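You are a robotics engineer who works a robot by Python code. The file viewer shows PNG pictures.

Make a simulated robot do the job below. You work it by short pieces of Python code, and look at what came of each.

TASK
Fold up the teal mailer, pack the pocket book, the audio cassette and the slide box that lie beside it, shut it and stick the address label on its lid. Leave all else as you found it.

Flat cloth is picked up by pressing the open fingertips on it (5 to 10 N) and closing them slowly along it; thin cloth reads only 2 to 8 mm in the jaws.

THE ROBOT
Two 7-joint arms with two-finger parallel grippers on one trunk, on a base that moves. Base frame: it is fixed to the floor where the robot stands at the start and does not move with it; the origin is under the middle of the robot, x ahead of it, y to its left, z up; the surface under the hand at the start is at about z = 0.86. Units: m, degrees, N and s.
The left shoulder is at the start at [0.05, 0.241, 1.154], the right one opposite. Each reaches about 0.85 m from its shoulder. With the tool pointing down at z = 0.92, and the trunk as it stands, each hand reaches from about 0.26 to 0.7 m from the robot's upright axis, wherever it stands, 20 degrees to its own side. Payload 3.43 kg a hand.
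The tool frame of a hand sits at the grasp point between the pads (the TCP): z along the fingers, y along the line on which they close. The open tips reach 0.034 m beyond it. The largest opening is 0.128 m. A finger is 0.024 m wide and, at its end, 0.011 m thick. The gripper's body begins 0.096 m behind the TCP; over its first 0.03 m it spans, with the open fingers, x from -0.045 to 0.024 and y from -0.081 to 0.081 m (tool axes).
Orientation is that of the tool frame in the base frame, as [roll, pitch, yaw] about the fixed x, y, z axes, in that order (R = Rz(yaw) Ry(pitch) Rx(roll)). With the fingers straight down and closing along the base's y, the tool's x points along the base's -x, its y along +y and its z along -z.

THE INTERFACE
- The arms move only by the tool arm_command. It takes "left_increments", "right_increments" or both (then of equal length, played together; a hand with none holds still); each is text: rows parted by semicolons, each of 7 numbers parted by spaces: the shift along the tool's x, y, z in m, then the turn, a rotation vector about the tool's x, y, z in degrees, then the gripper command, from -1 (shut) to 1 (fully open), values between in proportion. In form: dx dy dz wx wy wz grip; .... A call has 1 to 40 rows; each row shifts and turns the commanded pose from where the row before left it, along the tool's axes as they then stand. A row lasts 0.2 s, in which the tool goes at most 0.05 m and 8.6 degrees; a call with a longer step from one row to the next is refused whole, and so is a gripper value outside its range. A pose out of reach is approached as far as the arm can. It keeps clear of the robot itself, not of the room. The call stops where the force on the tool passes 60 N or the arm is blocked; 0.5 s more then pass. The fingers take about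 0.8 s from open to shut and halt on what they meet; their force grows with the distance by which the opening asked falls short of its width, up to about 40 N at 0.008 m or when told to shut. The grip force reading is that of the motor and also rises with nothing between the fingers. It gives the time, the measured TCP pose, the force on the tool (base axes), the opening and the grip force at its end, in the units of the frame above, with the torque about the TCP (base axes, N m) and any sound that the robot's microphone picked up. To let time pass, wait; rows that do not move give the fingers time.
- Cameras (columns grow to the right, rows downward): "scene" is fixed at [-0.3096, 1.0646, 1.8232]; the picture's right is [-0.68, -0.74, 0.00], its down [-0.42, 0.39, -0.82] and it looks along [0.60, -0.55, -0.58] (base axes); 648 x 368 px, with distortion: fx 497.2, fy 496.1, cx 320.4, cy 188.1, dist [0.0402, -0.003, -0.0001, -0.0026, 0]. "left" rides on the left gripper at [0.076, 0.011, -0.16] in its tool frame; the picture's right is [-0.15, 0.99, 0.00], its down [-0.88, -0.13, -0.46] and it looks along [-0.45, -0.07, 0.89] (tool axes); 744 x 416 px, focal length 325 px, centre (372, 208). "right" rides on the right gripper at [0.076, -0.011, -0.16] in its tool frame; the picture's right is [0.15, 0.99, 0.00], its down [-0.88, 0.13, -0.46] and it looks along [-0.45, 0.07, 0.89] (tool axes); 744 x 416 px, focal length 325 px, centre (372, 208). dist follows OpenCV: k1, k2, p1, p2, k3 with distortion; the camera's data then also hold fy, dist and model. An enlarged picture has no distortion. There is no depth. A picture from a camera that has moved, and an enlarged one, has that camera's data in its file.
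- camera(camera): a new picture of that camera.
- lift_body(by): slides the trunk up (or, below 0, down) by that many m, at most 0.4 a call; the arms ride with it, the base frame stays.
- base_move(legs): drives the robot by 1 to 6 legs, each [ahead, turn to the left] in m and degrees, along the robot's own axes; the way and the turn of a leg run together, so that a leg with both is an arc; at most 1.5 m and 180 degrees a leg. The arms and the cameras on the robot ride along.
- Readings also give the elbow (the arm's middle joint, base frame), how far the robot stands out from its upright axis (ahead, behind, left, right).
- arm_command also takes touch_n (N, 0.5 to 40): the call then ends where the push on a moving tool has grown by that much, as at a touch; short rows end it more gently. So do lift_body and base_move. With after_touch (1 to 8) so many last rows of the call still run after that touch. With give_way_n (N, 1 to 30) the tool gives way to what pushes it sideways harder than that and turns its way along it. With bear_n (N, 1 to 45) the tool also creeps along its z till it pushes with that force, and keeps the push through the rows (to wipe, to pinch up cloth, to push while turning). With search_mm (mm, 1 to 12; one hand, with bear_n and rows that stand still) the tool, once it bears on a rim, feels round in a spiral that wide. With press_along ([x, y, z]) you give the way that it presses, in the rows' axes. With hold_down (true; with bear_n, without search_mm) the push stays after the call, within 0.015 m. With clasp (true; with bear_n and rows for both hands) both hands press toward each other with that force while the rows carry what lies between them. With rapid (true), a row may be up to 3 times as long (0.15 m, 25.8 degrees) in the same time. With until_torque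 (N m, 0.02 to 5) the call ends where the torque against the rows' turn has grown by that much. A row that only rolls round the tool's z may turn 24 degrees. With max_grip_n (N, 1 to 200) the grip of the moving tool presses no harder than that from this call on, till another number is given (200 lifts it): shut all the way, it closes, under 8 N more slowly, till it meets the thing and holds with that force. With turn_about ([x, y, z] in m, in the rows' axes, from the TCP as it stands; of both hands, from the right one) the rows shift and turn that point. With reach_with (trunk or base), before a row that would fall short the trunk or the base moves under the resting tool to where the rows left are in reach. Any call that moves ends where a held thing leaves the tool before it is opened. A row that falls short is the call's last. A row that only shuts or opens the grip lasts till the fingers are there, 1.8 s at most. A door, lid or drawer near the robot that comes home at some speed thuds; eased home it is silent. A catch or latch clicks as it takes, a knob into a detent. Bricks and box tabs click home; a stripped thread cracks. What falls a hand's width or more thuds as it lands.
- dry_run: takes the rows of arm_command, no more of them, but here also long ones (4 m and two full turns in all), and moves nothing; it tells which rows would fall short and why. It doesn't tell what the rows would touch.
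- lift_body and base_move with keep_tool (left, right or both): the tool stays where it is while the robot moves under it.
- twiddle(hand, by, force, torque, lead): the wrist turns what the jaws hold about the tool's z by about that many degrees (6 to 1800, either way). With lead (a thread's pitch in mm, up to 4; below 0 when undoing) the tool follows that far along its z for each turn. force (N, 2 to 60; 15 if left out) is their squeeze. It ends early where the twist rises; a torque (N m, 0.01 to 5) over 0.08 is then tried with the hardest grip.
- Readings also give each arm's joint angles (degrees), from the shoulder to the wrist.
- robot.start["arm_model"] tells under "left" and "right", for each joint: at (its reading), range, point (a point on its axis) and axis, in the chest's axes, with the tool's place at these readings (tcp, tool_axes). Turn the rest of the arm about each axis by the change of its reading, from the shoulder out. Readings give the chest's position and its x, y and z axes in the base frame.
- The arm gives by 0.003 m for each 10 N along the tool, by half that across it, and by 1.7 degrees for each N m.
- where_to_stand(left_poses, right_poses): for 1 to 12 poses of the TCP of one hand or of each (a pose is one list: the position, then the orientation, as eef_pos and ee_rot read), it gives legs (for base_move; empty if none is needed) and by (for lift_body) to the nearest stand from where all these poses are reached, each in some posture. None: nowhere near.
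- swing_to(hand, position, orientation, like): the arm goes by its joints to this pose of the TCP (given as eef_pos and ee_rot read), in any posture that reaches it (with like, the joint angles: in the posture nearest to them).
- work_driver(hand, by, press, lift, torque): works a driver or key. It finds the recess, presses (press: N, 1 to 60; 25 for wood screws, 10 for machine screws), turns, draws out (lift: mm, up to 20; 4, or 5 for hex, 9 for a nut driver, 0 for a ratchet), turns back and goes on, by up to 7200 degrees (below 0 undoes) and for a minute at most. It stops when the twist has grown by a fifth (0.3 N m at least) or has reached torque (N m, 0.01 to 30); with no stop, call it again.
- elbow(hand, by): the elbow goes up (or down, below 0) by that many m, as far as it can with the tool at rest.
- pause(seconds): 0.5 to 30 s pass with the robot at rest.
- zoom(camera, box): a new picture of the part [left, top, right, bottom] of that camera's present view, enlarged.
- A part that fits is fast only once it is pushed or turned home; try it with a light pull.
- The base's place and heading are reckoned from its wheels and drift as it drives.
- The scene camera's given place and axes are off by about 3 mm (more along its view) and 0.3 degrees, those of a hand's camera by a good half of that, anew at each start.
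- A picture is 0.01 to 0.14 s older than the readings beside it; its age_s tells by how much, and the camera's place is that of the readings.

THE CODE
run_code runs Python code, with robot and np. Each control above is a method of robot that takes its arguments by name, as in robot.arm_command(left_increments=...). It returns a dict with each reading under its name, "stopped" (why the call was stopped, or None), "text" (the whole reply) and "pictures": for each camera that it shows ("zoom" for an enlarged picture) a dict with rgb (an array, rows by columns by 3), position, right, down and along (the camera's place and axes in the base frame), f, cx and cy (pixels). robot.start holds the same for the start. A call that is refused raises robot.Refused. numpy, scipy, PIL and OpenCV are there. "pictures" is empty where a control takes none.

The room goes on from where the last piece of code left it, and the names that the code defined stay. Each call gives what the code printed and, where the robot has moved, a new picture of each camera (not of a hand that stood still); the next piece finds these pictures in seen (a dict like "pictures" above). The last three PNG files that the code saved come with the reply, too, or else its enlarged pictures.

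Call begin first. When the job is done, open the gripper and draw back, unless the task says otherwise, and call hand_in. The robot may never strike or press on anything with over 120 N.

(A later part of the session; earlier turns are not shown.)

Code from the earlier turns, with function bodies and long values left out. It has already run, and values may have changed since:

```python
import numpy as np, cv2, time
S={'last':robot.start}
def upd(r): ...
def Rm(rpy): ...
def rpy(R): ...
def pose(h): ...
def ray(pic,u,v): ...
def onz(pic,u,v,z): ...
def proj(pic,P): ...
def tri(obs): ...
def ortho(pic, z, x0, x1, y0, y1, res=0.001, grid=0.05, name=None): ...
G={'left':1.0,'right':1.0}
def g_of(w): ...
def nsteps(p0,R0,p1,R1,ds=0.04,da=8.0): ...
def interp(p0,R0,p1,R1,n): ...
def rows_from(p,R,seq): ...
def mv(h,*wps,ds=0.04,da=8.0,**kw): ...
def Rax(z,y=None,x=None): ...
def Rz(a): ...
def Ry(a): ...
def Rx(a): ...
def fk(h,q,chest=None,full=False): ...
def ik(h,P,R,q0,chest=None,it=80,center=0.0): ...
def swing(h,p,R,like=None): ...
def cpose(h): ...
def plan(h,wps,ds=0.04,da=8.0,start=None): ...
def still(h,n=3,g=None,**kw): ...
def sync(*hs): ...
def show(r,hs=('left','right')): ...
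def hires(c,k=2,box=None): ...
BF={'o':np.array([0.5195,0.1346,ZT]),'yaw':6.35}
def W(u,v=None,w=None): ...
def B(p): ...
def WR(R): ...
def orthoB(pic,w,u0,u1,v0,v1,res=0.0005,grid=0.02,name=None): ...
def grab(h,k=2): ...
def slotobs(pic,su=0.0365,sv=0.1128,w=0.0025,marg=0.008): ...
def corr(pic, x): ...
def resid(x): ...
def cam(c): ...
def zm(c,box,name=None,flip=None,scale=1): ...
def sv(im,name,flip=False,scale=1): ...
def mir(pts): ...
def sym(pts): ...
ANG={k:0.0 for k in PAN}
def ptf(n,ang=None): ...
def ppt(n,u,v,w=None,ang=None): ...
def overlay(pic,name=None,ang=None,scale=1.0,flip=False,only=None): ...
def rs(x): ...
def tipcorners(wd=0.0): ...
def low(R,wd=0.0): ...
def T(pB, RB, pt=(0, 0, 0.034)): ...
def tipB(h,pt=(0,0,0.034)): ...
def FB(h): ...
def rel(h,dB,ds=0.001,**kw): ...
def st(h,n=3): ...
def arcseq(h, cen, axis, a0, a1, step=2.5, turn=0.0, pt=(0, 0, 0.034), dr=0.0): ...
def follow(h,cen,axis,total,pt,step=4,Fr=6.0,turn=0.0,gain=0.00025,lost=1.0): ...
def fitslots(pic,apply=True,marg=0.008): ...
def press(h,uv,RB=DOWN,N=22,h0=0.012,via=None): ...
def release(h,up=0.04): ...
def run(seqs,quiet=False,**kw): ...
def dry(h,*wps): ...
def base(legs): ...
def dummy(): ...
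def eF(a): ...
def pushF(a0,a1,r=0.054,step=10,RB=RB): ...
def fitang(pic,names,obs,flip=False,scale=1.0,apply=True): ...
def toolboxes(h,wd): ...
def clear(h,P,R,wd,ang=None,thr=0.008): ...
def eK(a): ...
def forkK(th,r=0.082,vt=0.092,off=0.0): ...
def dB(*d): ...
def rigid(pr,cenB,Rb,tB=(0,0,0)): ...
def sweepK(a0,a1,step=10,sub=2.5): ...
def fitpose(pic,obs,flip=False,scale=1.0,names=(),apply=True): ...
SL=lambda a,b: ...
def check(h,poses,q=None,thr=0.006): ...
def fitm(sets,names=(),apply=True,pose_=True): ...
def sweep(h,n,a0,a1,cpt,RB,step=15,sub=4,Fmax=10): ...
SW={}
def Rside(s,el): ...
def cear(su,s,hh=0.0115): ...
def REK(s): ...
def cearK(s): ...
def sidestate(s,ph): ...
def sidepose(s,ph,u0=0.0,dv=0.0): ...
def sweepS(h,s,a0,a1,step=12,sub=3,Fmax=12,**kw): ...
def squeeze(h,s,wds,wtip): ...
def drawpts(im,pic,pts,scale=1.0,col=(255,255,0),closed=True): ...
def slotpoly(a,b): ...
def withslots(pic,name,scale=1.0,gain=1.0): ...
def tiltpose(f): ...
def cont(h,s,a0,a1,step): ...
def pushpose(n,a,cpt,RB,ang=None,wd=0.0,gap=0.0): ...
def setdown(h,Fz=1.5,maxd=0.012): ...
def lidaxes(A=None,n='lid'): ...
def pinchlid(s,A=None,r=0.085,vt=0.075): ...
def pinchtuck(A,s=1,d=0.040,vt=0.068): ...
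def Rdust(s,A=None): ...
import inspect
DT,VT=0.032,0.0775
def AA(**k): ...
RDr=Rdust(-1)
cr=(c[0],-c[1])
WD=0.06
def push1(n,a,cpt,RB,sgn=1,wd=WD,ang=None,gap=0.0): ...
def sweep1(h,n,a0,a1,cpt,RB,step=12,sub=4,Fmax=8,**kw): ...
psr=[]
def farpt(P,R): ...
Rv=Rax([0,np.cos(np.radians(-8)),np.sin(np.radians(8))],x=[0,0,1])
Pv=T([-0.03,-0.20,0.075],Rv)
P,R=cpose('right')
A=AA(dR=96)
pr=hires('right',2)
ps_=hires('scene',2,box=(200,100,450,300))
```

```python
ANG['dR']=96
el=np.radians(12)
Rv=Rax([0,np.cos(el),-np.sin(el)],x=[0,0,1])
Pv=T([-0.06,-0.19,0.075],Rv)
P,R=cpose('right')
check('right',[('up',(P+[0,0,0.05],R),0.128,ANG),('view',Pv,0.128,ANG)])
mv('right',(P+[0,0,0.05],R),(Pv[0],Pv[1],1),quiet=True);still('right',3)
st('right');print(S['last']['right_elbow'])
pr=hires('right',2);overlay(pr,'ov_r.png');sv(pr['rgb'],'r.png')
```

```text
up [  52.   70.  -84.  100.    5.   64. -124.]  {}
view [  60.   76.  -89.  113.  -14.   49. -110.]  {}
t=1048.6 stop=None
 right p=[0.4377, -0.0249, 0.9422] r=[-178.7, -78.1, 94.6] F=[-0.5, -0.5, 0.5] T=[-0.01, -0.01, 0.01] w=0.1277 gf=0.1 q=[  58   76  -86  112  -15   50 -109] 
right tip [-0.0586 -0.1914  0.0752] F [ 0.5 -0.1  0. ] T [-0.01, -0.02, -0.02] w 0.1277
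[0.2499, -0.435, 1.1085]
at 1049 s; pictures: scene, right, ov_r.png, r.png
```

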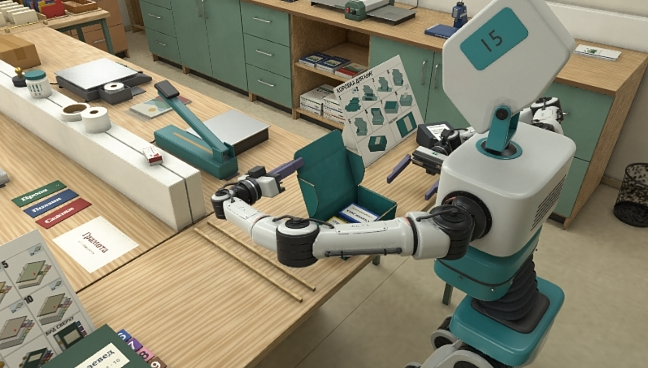

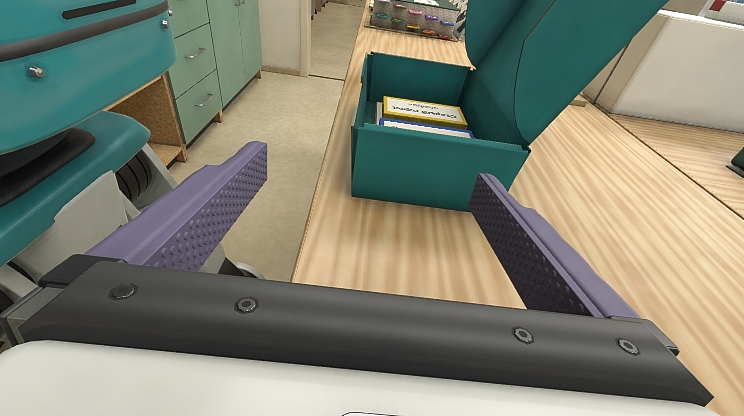

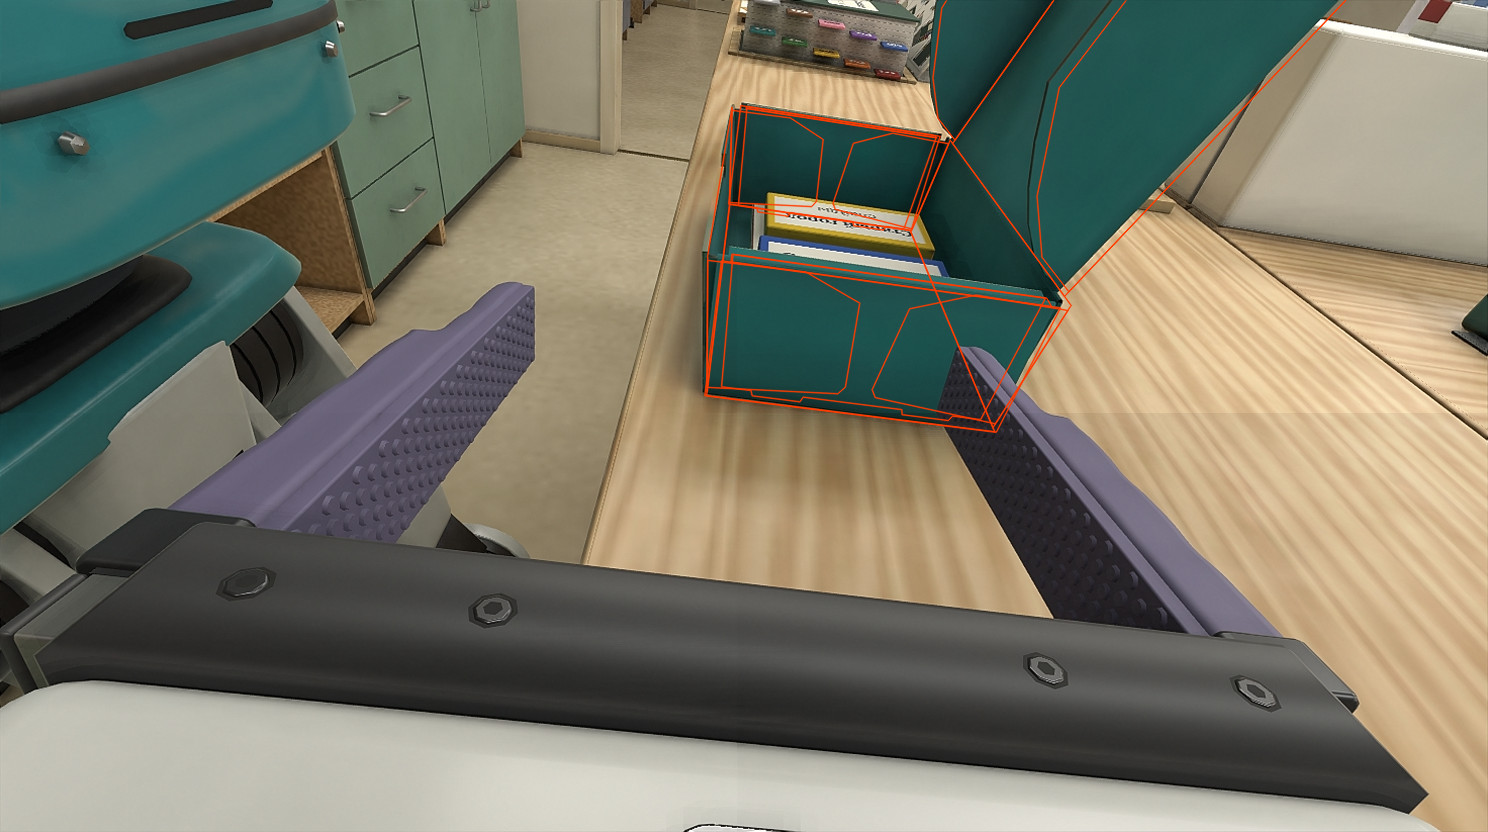

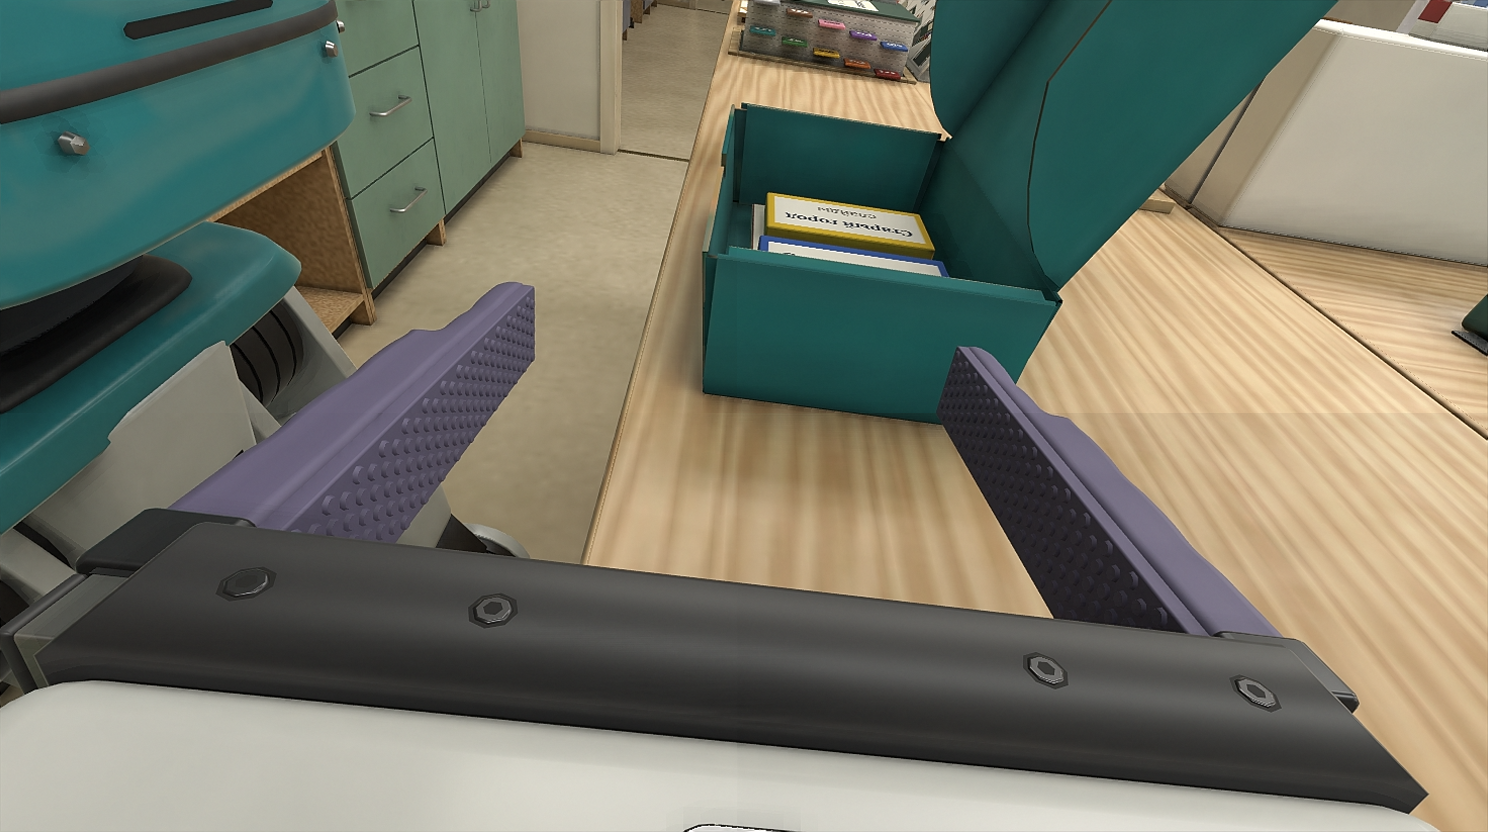

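```python
OFF=np.zeros(3)
def curl(l,t,K,n=None,step=3.5):
    l0,t0,K0=ANG['lid'],ANG['tuck'],ANG['K']
    n=n or max(1,int(np.ceil(abs((l+t+K)-(l0+t0+K0))/step)),int(np.ceil(abs(l-l0)/2)))
    seq=[]
    for s in np.linspace(0,1,n+1)[1:]:
        A=AA(lid=l0+(l-l0)*s,tuck=t0+(t-t0)*s,K=K0+(K-K0)*s);P,R=pinchtuck(A,1,DT,VT);seq.append((P+dB(*OFF),R,-1))
    r=run({'left':seq+[seq[-1]]*4},quiet=True)
    ANG.update(lid=l,tuck=t,K=K)
    F=FB('left');Tq=Rz(-BF['yaw'])@np.array(S['last']['left_torque']);e,nn=lidaxes()
    print('lid %.0f tuck %.0f K %.1f'%(l,t,K),'F',F.round(1),'along lid %.1f normal %.1f'%(F@e,F@nn),'T',Tq.round(2),r['stopped'])
    return np.linalg.norm(F)<7 and not r['stopped']
for x in ((-9,7,84),(-4,15,84),(1,23,84.3),(6,31,84.6)):
    if not curl(*x): break
pr=hires('right',2);overlay(pr,'ov_r.png')
```

```text
lid -9 tuck 7 K 84.0 F [-0.9  0.1 -1. ] along lid -1.2 normal 0.6 T [-0.12  0.14 -0.09] None
lid -4 tuck 15 K 84.0 F [-0.4  0.4 -1.1] along lid -1.1 normal 0.2 T [-0.05  0.19 -0.21] None
lid 1 tuck 23 K 84.3 F [-1.  -1.  -2.1] along lid -2.2 normal 0.8 T [-0.11  0.25 -0.12] None
lid 6 tuck 31 K 84.6 F [ 0.2  0.5 -1.6] along lid -1.6 normal -0.1 T [-0.14  0.25 -0.09] None
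at 1056 s; pictures: scene, left, ov_r.png
```

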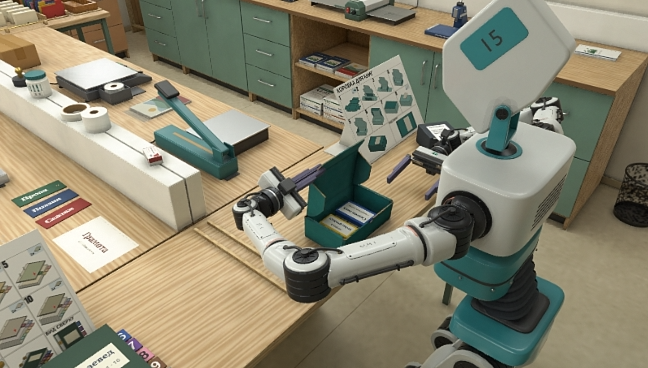

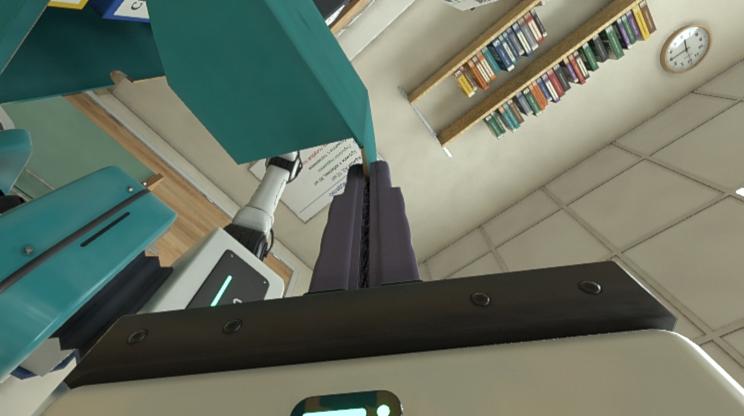

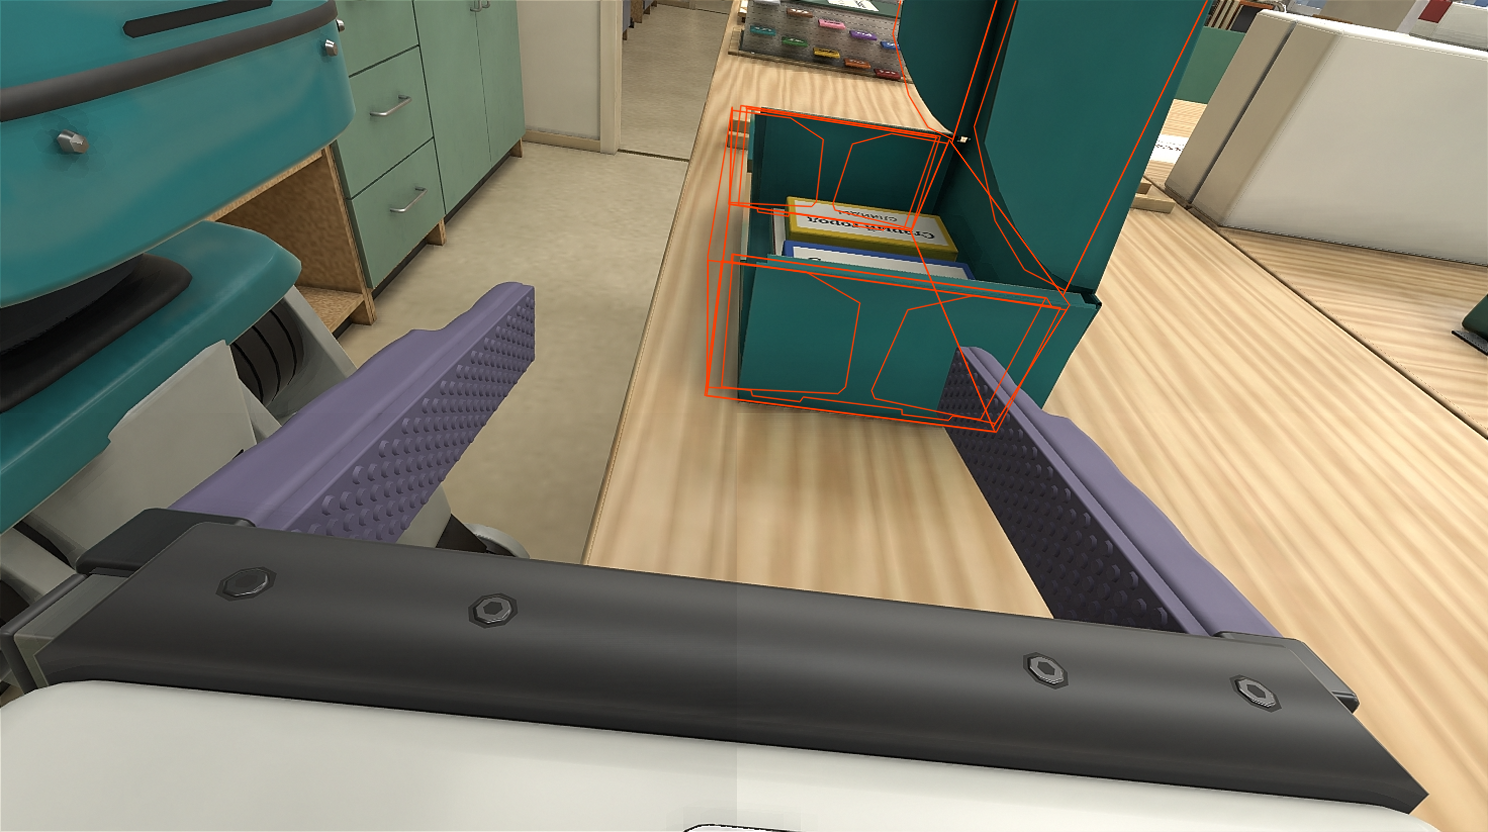

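```python
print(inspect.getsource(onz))
def bz(pic,px,w): return B(onz(pic,px,0.86+w))
old=[((704,393),0.0),((1060,300),0.07),((733,108),0.07),((948,137),0.07)]
new=[(738,398),(1101,303),(757,115),(968,138)]
for (o,w),n_ in zip(old,new): print(np.ravel(bz(pr,o,w)).round(4),np.ravel(bz(pr,n_,w)).round(4))
z=zm('right',(340,30,580,230),'z.png')
ps_=hires('scene',2,box=(200,100,450,300));overlay(ps_,'ov_s.png')
```

```text
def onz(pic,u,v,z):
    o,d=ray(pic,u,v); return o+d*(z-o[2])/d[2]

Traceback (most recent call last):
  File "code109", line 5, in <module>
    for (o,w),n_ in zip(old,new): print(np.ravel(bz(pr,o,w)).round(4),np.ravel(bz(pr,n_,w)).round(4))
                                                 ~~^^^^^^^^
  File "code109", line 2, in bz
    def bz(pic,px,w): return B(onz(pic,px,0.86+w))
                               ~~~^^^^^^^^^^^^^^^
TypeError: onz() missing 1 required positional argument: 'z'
at 1056 s; pictures: none, as the robot has not moved
```

```python
def bz(pic,px,w): return B(onz(pic,px[0],px[1],0.86+w))
for (o,w),n_ in zip(old,new): print(np.ravel(bz(pr,o,w)).round(4),np.ravel(bz(pr,n_,w)).round(4))
z=zm('right',(340,30,580,230),'z.png')
ps_=hires('scene',2,box=(200,100,450,300));overlay(ps_,'ov_s.png')
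```

```text
[-0.0709 -0.1153  0.    ] [-0.0547 -0.1158  0.    ]
[ 0.0733 -0.112   0.07  ] [ 0.0925 -0.1094  0.07  ]
[-0.0754  0.1126  0.07  ] [-0.0589  0.1043  0.07  ]
[0.0768 0.1235 0.07  ] [0.0928 0.1292 0.07  ]
at 1056 s; pictures: z.png, ov_s.png
```

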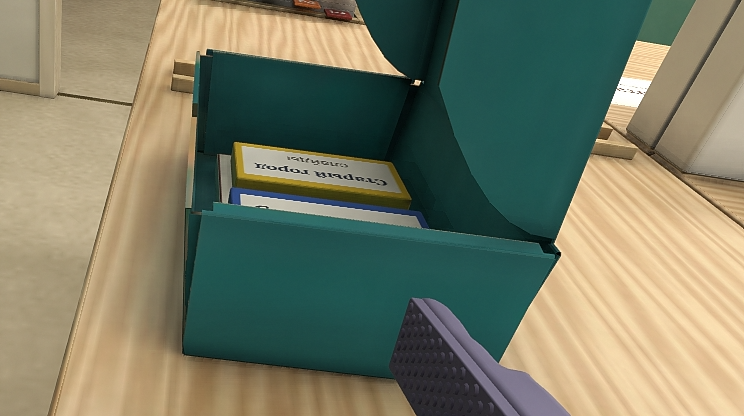

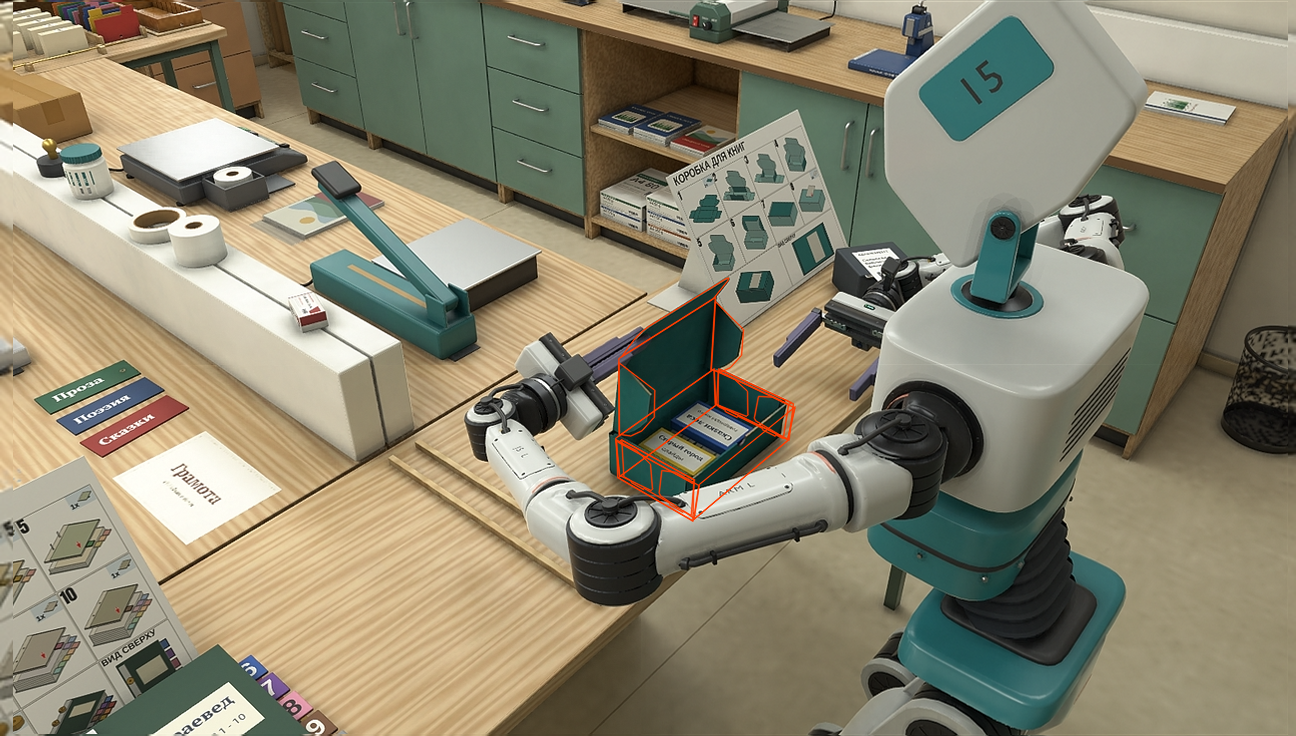

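```python
def refit_chain(du,dv=0.0,K=None):
    # box moved by du,dv: keep the commanded hand pose, solve lid angle
    global OFF
    Pc,Rc=cpose('left');BF['o']=W(du,dv,0)
    tot=ANG['K']+ANG['lid']+ANG['tuck']
    if K is not None: ANG['K']=K
    ls=np.arange(ANG['lid']-20,ANG['lid']+20,0.05)
    d=[np.linalg.norm((B(pinchtuck(AA(lid=l,tuck=tot-ANG['K']-l),1,DT,VT)[0])-B(Pc))[[0,2]]) for l in ls]
    l=float(ls[int(np.argmin(d))]);ANG.update(lid=l,tuck=tot-ANG['K']-l)
    OFF=B(Pc)-B(pinchtuck(ANG,1,DT,VT)[0]);print('lid',round(l,1),'tuck',round(ANG['tuck'],1),'OFF mm',(OFF*1000).round(1))
refit_chain(0.0156,0.002)
def settle(target=2.5,it=4,gain=0.0004):
    global OFF
    for i in range(it):
        e,nn=lidaxes();f=FB('left')@e
        if abs(f-target)<0.9: break
        OFF=OFF-e*np.clip((target-f)*gain,-0.0012,0.0012)
        curl(ANG['lid'],ANG['tuck'],ANG['K'])
    print('OFF mm',(OFF*1000).round(1))
settle(2.5,5)
pr=hires('right',2);overlay(pr,'ov_r.png')
```

```text
lid 12.6 tuck 24.4 OFF mm [-0.2 -2.   1.1]
lid 13 tuck 24 K 84.6 F [-0.8 -1.1 -0.7] along lid -0.6 normal 0.9 T [-0.12  0.2  -0.05] None
lid 13 tuck 24 K 84.6 F [-0.6  0.1 -0.3] along lid -0.2 normal 0.6 T [-0.16  0.19 -0.07] None
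lid 13 tuck 24 K 84.6 F [-1.2  0.9  3.4] along lid 3.5 normal 0.8 T [-0.18  0.15 -0.13] None
lid 13 tuck 24 K 84.6 F [-0.1 -0.7  3. ] along lid 3.0 normal -0.3 T [-0.18  0.17 -0.09] None
OFF mm [ 0.2 -2.  -2. ]
at 1061 s; pictures: scene, ov_r.png
```

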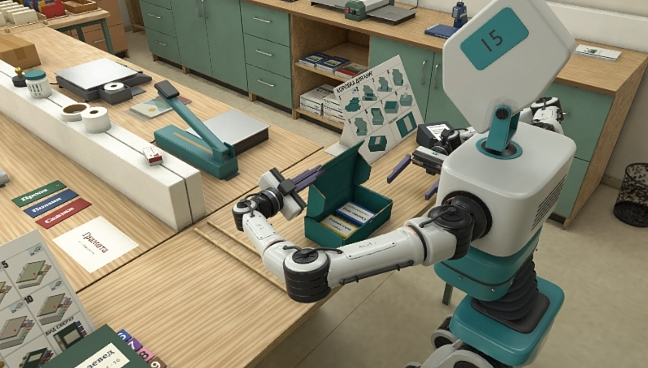

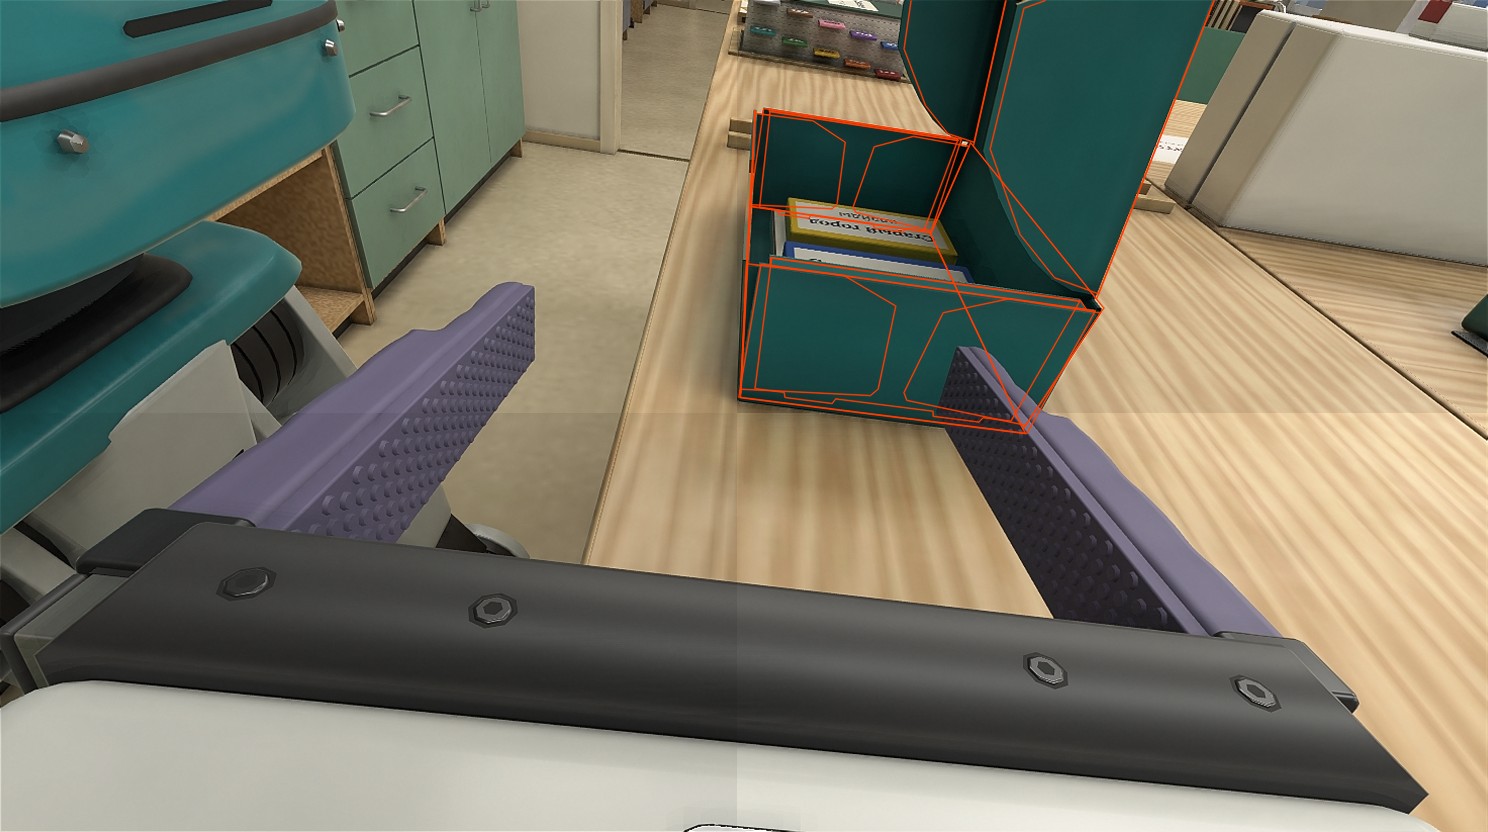

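```python
def curlf(path,target=3.0,gain=0.0003):
    global OFF
    for x in path:
        ok=curl(*x)
        e,nn=lidaxes();f=FB('left')@e
        if S['last']['stopped'] or np.linalg.norm(FB('left'))>11: print('HALT');return False
        OFF=OFF-e*np.clip((target-f)*gain,-0.0012,0.0012)
    print('OFF mm',(OFF*1000).round(1));return True
curlf([(13+i*0.7,t,84.6) for i,t in enumerate((31,38,45,52,59,66,73,80))])
pr=hires('right',2);overlay(pr,'ov_r.png')
```

```text
lid 13 tuck 31 K 84.6 F [-0.6 -0.3  2.9] along lid 3.0 normal 0.2 T [-0.17  0.18  0.  ] None
lid 14 tuck 38 K 84.6 F [-0.6  0.2  2.4] along lid 2.5 normal 0.2 T [-0.17  0.21 -0.04] None
lid 14 tuck 45 K 84.6 F [-1.8 -1.4  4.4] along lid 4.6 normal 1.0 T [-0.09  0.18  0.05] None
lid 15 tuck 52 K 84.6 F [-1.3 -0.1  2.2] along lid 2.4 normal 0.9 T [-0.1   0.2  -0.02] None
lid 16 tuck 59 K 84.6 F [-1.5 -0.2  3.5] along lid 3.7 normal 0.9 T [-0.12  0.15 -0.02] None
lid 16 tuck 66 K 84.6 F [-1.3  0.4  2.1] along lid 2.3 normal 0.8 T [-0.13  0.13 -0.03] None
lid 17 tuck 73 K 84.6 F [-1.8 -0.   4.6] along lid 4.9 normal 0.8 T [-0.03  0.06 -0.01] None
lid 18 tuck 80 K 84.6 F [-0.7 -0.8  3.5] along lid 3.6 normal -0.1 T [-0.09  0.09 -0.01] None
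OFF mm [ 0.1 -2.  -1.2]
at 1073 s; pictures: scene, left, ov_r.png
```

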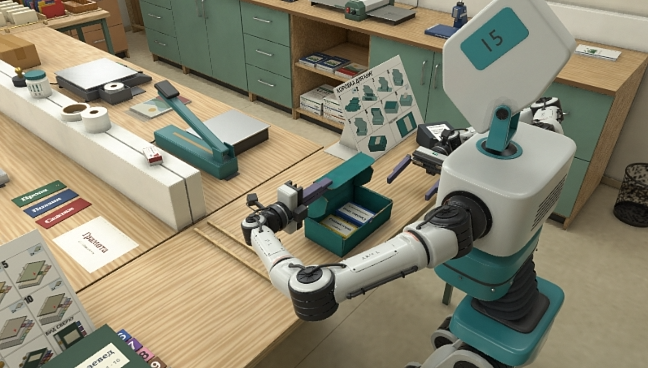

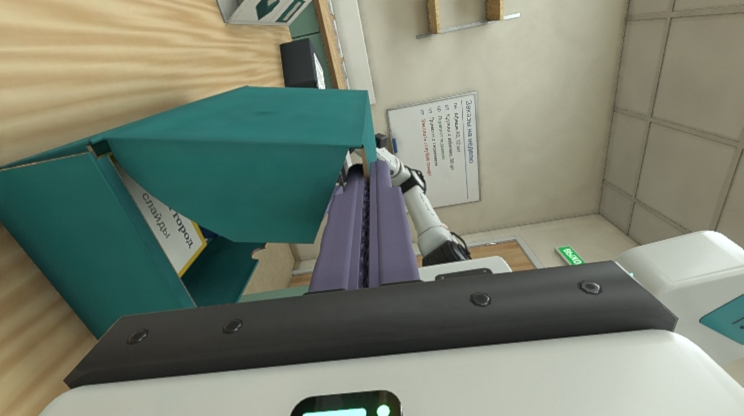

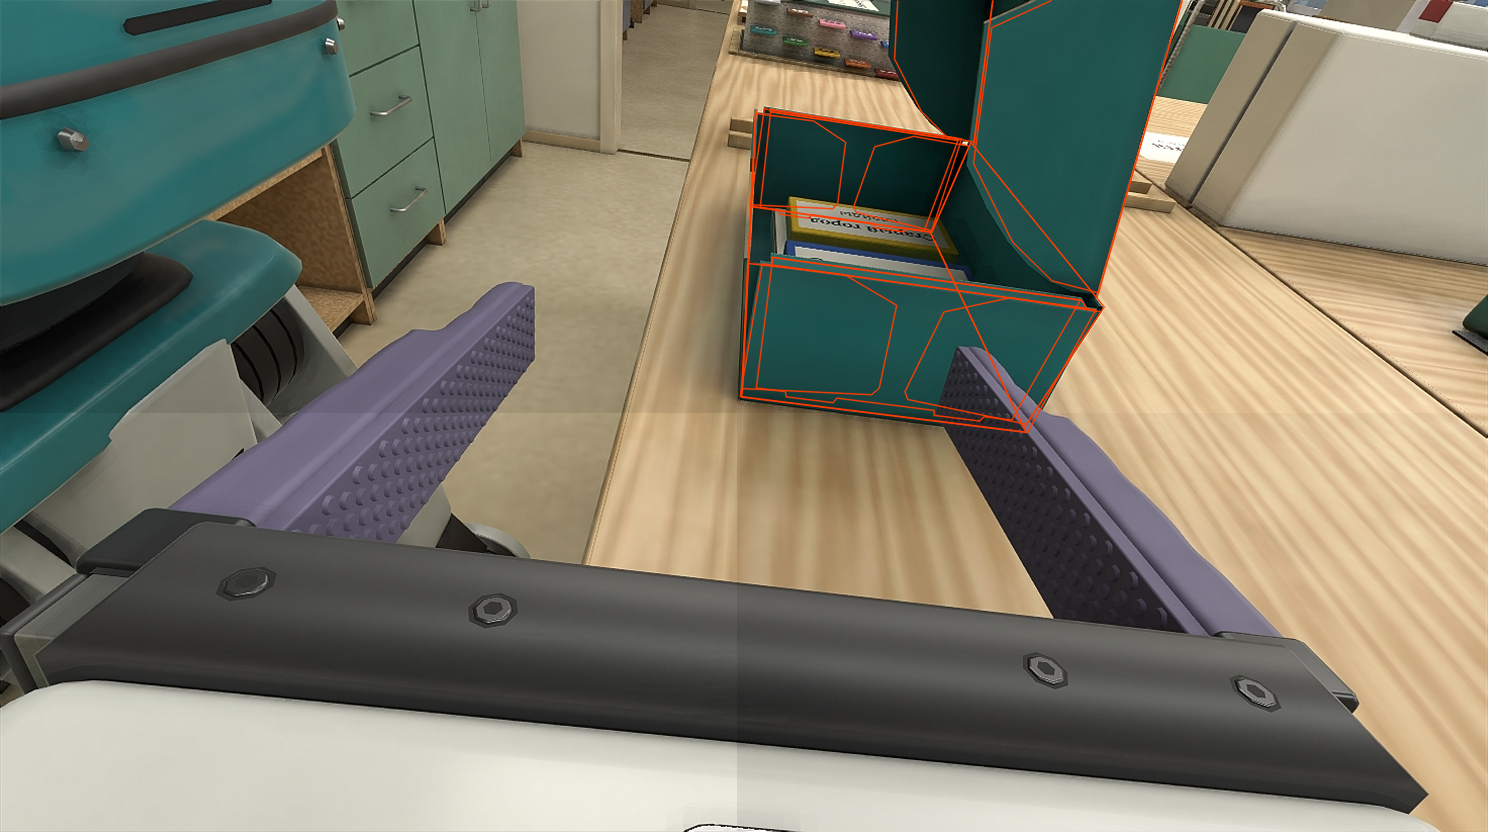

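```python
curlf([(24,80.5,84.6),(30,81,84.6)],target=1.5)
curlf([(36,81.5,84.6),(42,82,84.6)],target=0.8)
pr=hires('right',2);overlay(pr,'ov_r.png');zm('right',(340,0,580,200),'z.png');zm('left',(0,40,400,330),'zl.png')
```

```text
lid 24 tuck 80 K 84.6 F [-0.9 -1.2  2.5] along lid 2.7 normal 0.1 T [-0.13  0.07 -0.01] None
lid 30 tuck 81 K 84.6 F [-1.1 -1.8  2.1] along lid 2.4 normal 0.1 T [-0.15  0.11  0.  ] None
OFF mm [-0.2 -2.  -0.6]
lid 36 tuck 82 K 84.6 F [-1.  -0.5  3.8] along lid 3.8 normal -1.1 T [-0.11  0.05 -0.03] None
lid 42 tuck 82 K 84.6 F [-1.4  0.   2.7] along lid 3.0 normal -0.5 T [-0.09  0.06  0.03] None
OFF mm [-1.  -2.   0.7]
at 1079 s; pictures: scene, left, ov_r.png, z.png, zl.png
```

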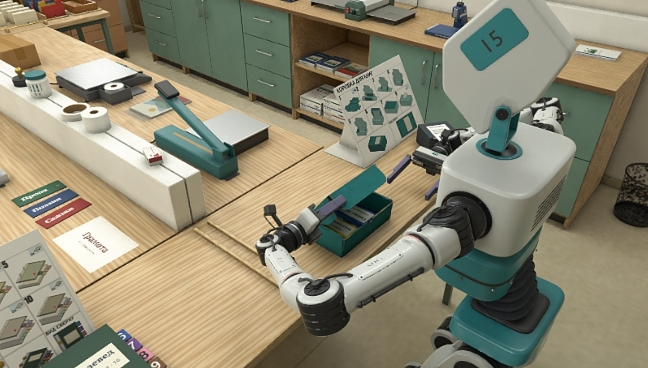

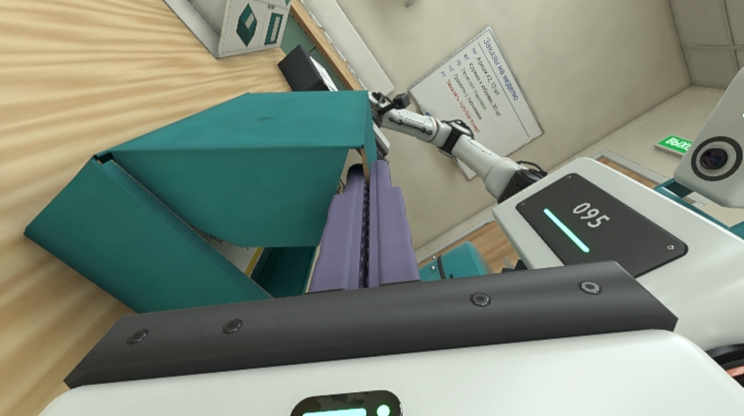

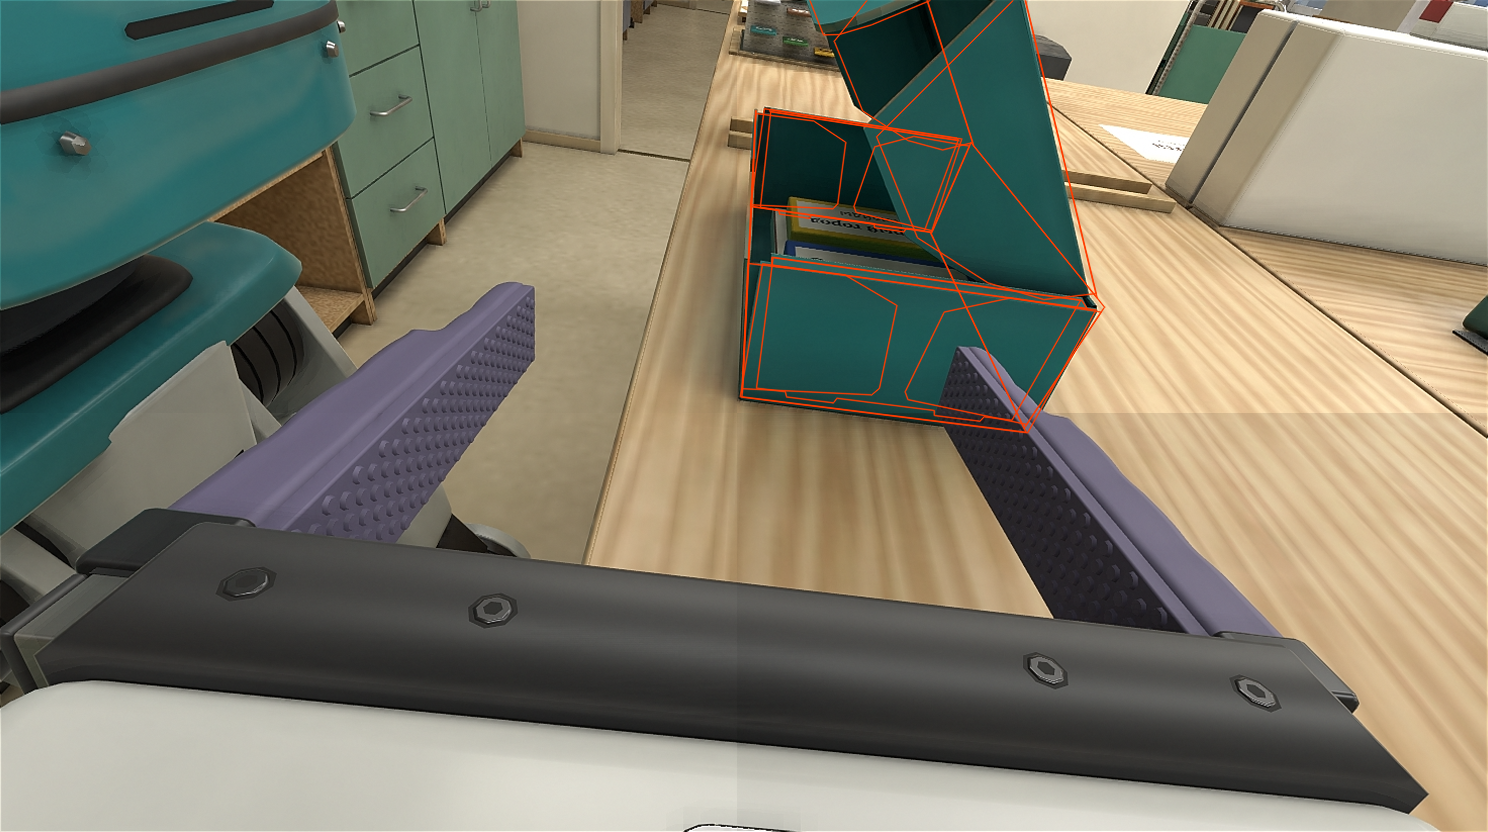

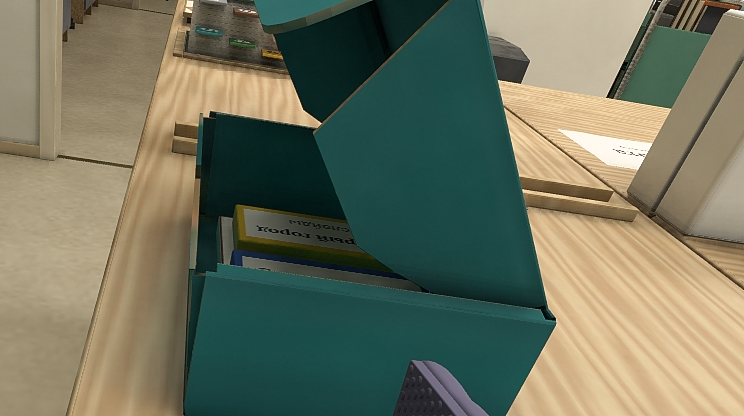

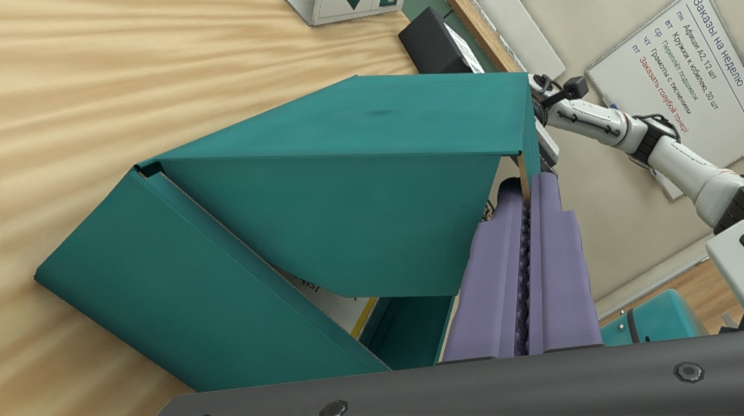

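```python
curlf([(48,83.5,85),(54,85.5,85),(60,88,85),(65,90,85)],target=0.8,gain=0.00025)
print(ppt('tuck',0.336,0)+OFF, ppt('F',-0.138,0))
pr=hires('right',2);overlay(pr,'ov_r.png');zm('right',(310,20,490,180),'z.png');zm('left',(100,60,460,330),'zl.png')
```

```text
lid 48 tuck 84 K 85.0 F [-2.  -0.2  2.9] along lid 3.5 normal -0.5 T [-0.12  0.03  0.01] None
lid 54 tuck 86 K 85.0 F [-1.2 -0.6  2.3] along lid 2.4 normal -1.0 T [-0.16 -0.02 -0.02] None
lid 60 tuck 88 K 85.0 F [-1.4  0.1  1. ] along lid 1.7 normal -0.0 T [-0.06  0.07 -0.01] None
lid 65 tuck 90 K 85.0 F [0.1 0.1 0.4] along lid 0.1 normal -0.4 T [-0.16  0.17 -0.14] None
OFF mm [-1.8 -2.   1.5]
[-0.0743 -0.002   0.0844] [-0.0761  0.      0.0697]
at 1085 s; pictures: scene, left, ov_r.png, z.png, zl.png
```

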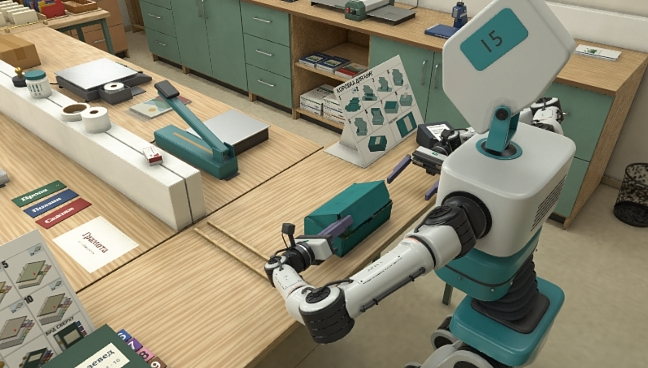

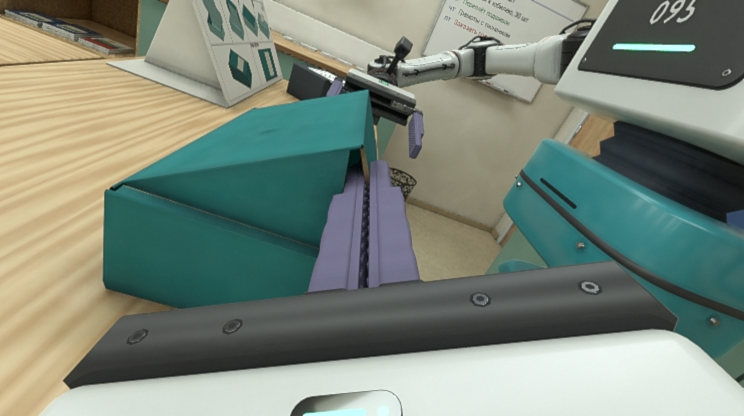

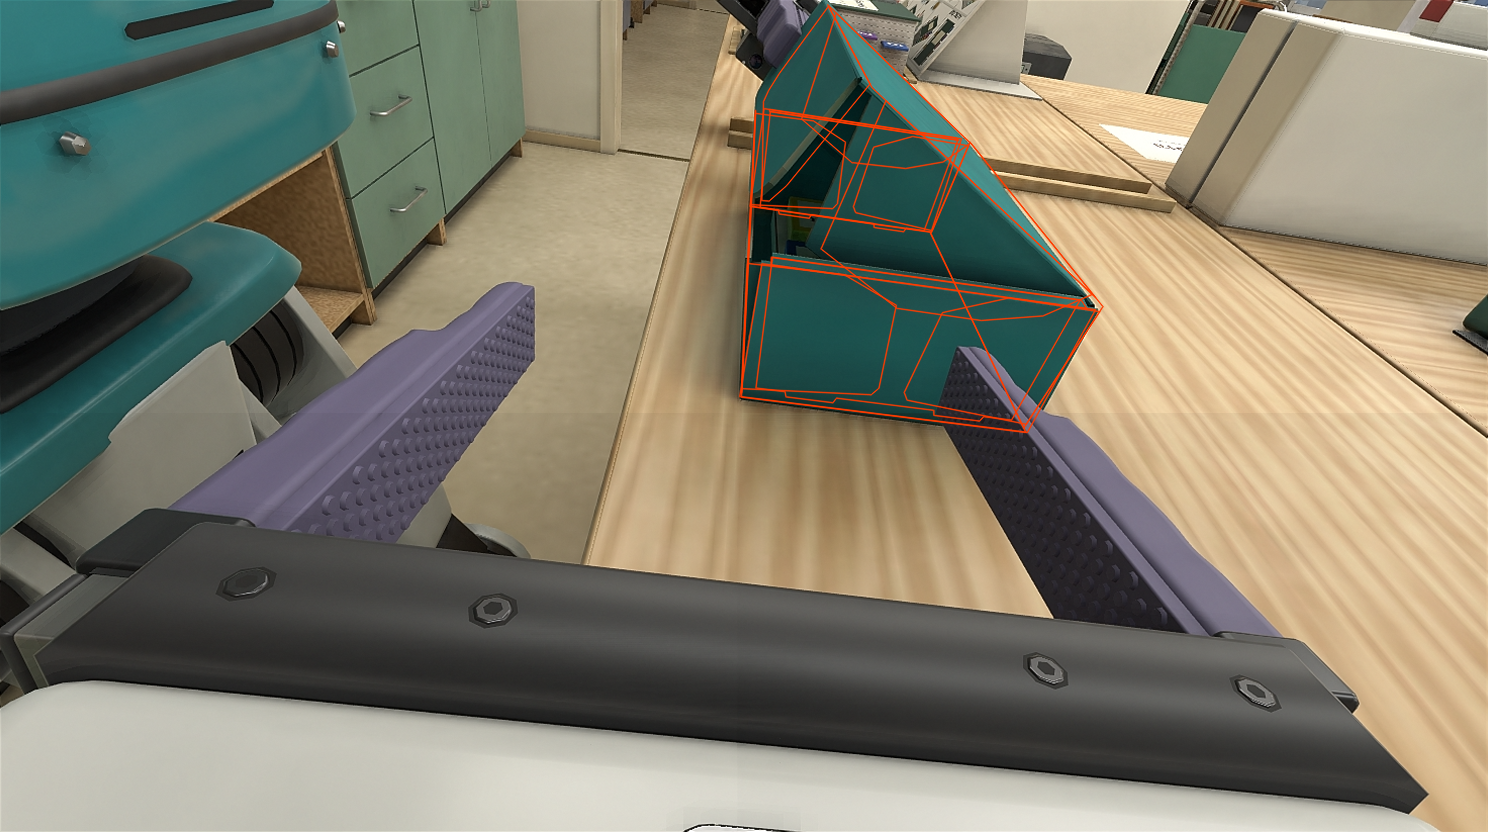

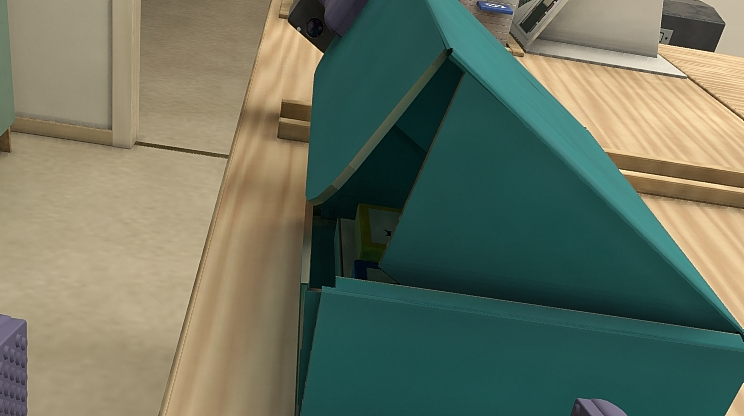

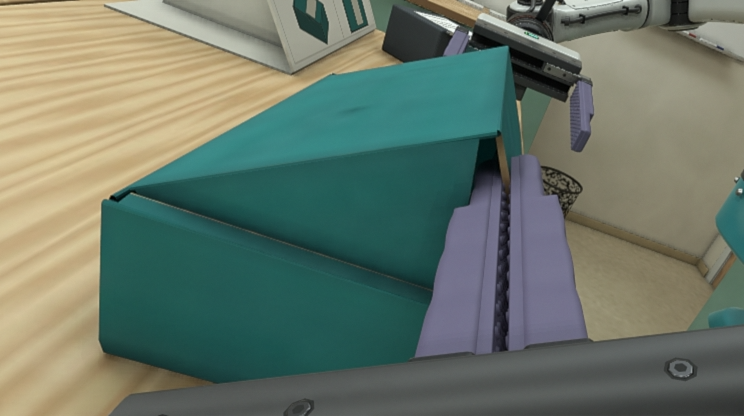

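```python
curl(66.5,92.5,84.8);curl(68.5,94,84.8)
print(ppt('tuck',0.336,0)+OFF, ppt('F',-0.138,0), clear('left',*cpose('left'),0.003))
zm('right',(330,30,450,150),'z.png');zm('scene',(280,170,420,270),'zs.png')
```

```text
lid 66 tuck 92 K 84.8 F [-0.3 -0.1  1.5] along lid 1.0 normal -1.2 T [-0.13  0.1  -0.07] None
lid 68 tuck 94 K 84.8 F [-0.6 -0.  -0.3] along lid 0.4 normal 0.5 T [-0.25  0.17 -0.02] None
[-0.0705 -0.002   0.074 ] [-0.0761  0.      0.0697] {'tip+/tuck': 2.2, 'tip-/tuck': -2.2, 'tip-/dL': 0.7}
at 1087 s; pictures: scene, left, z.png, zs.png
```

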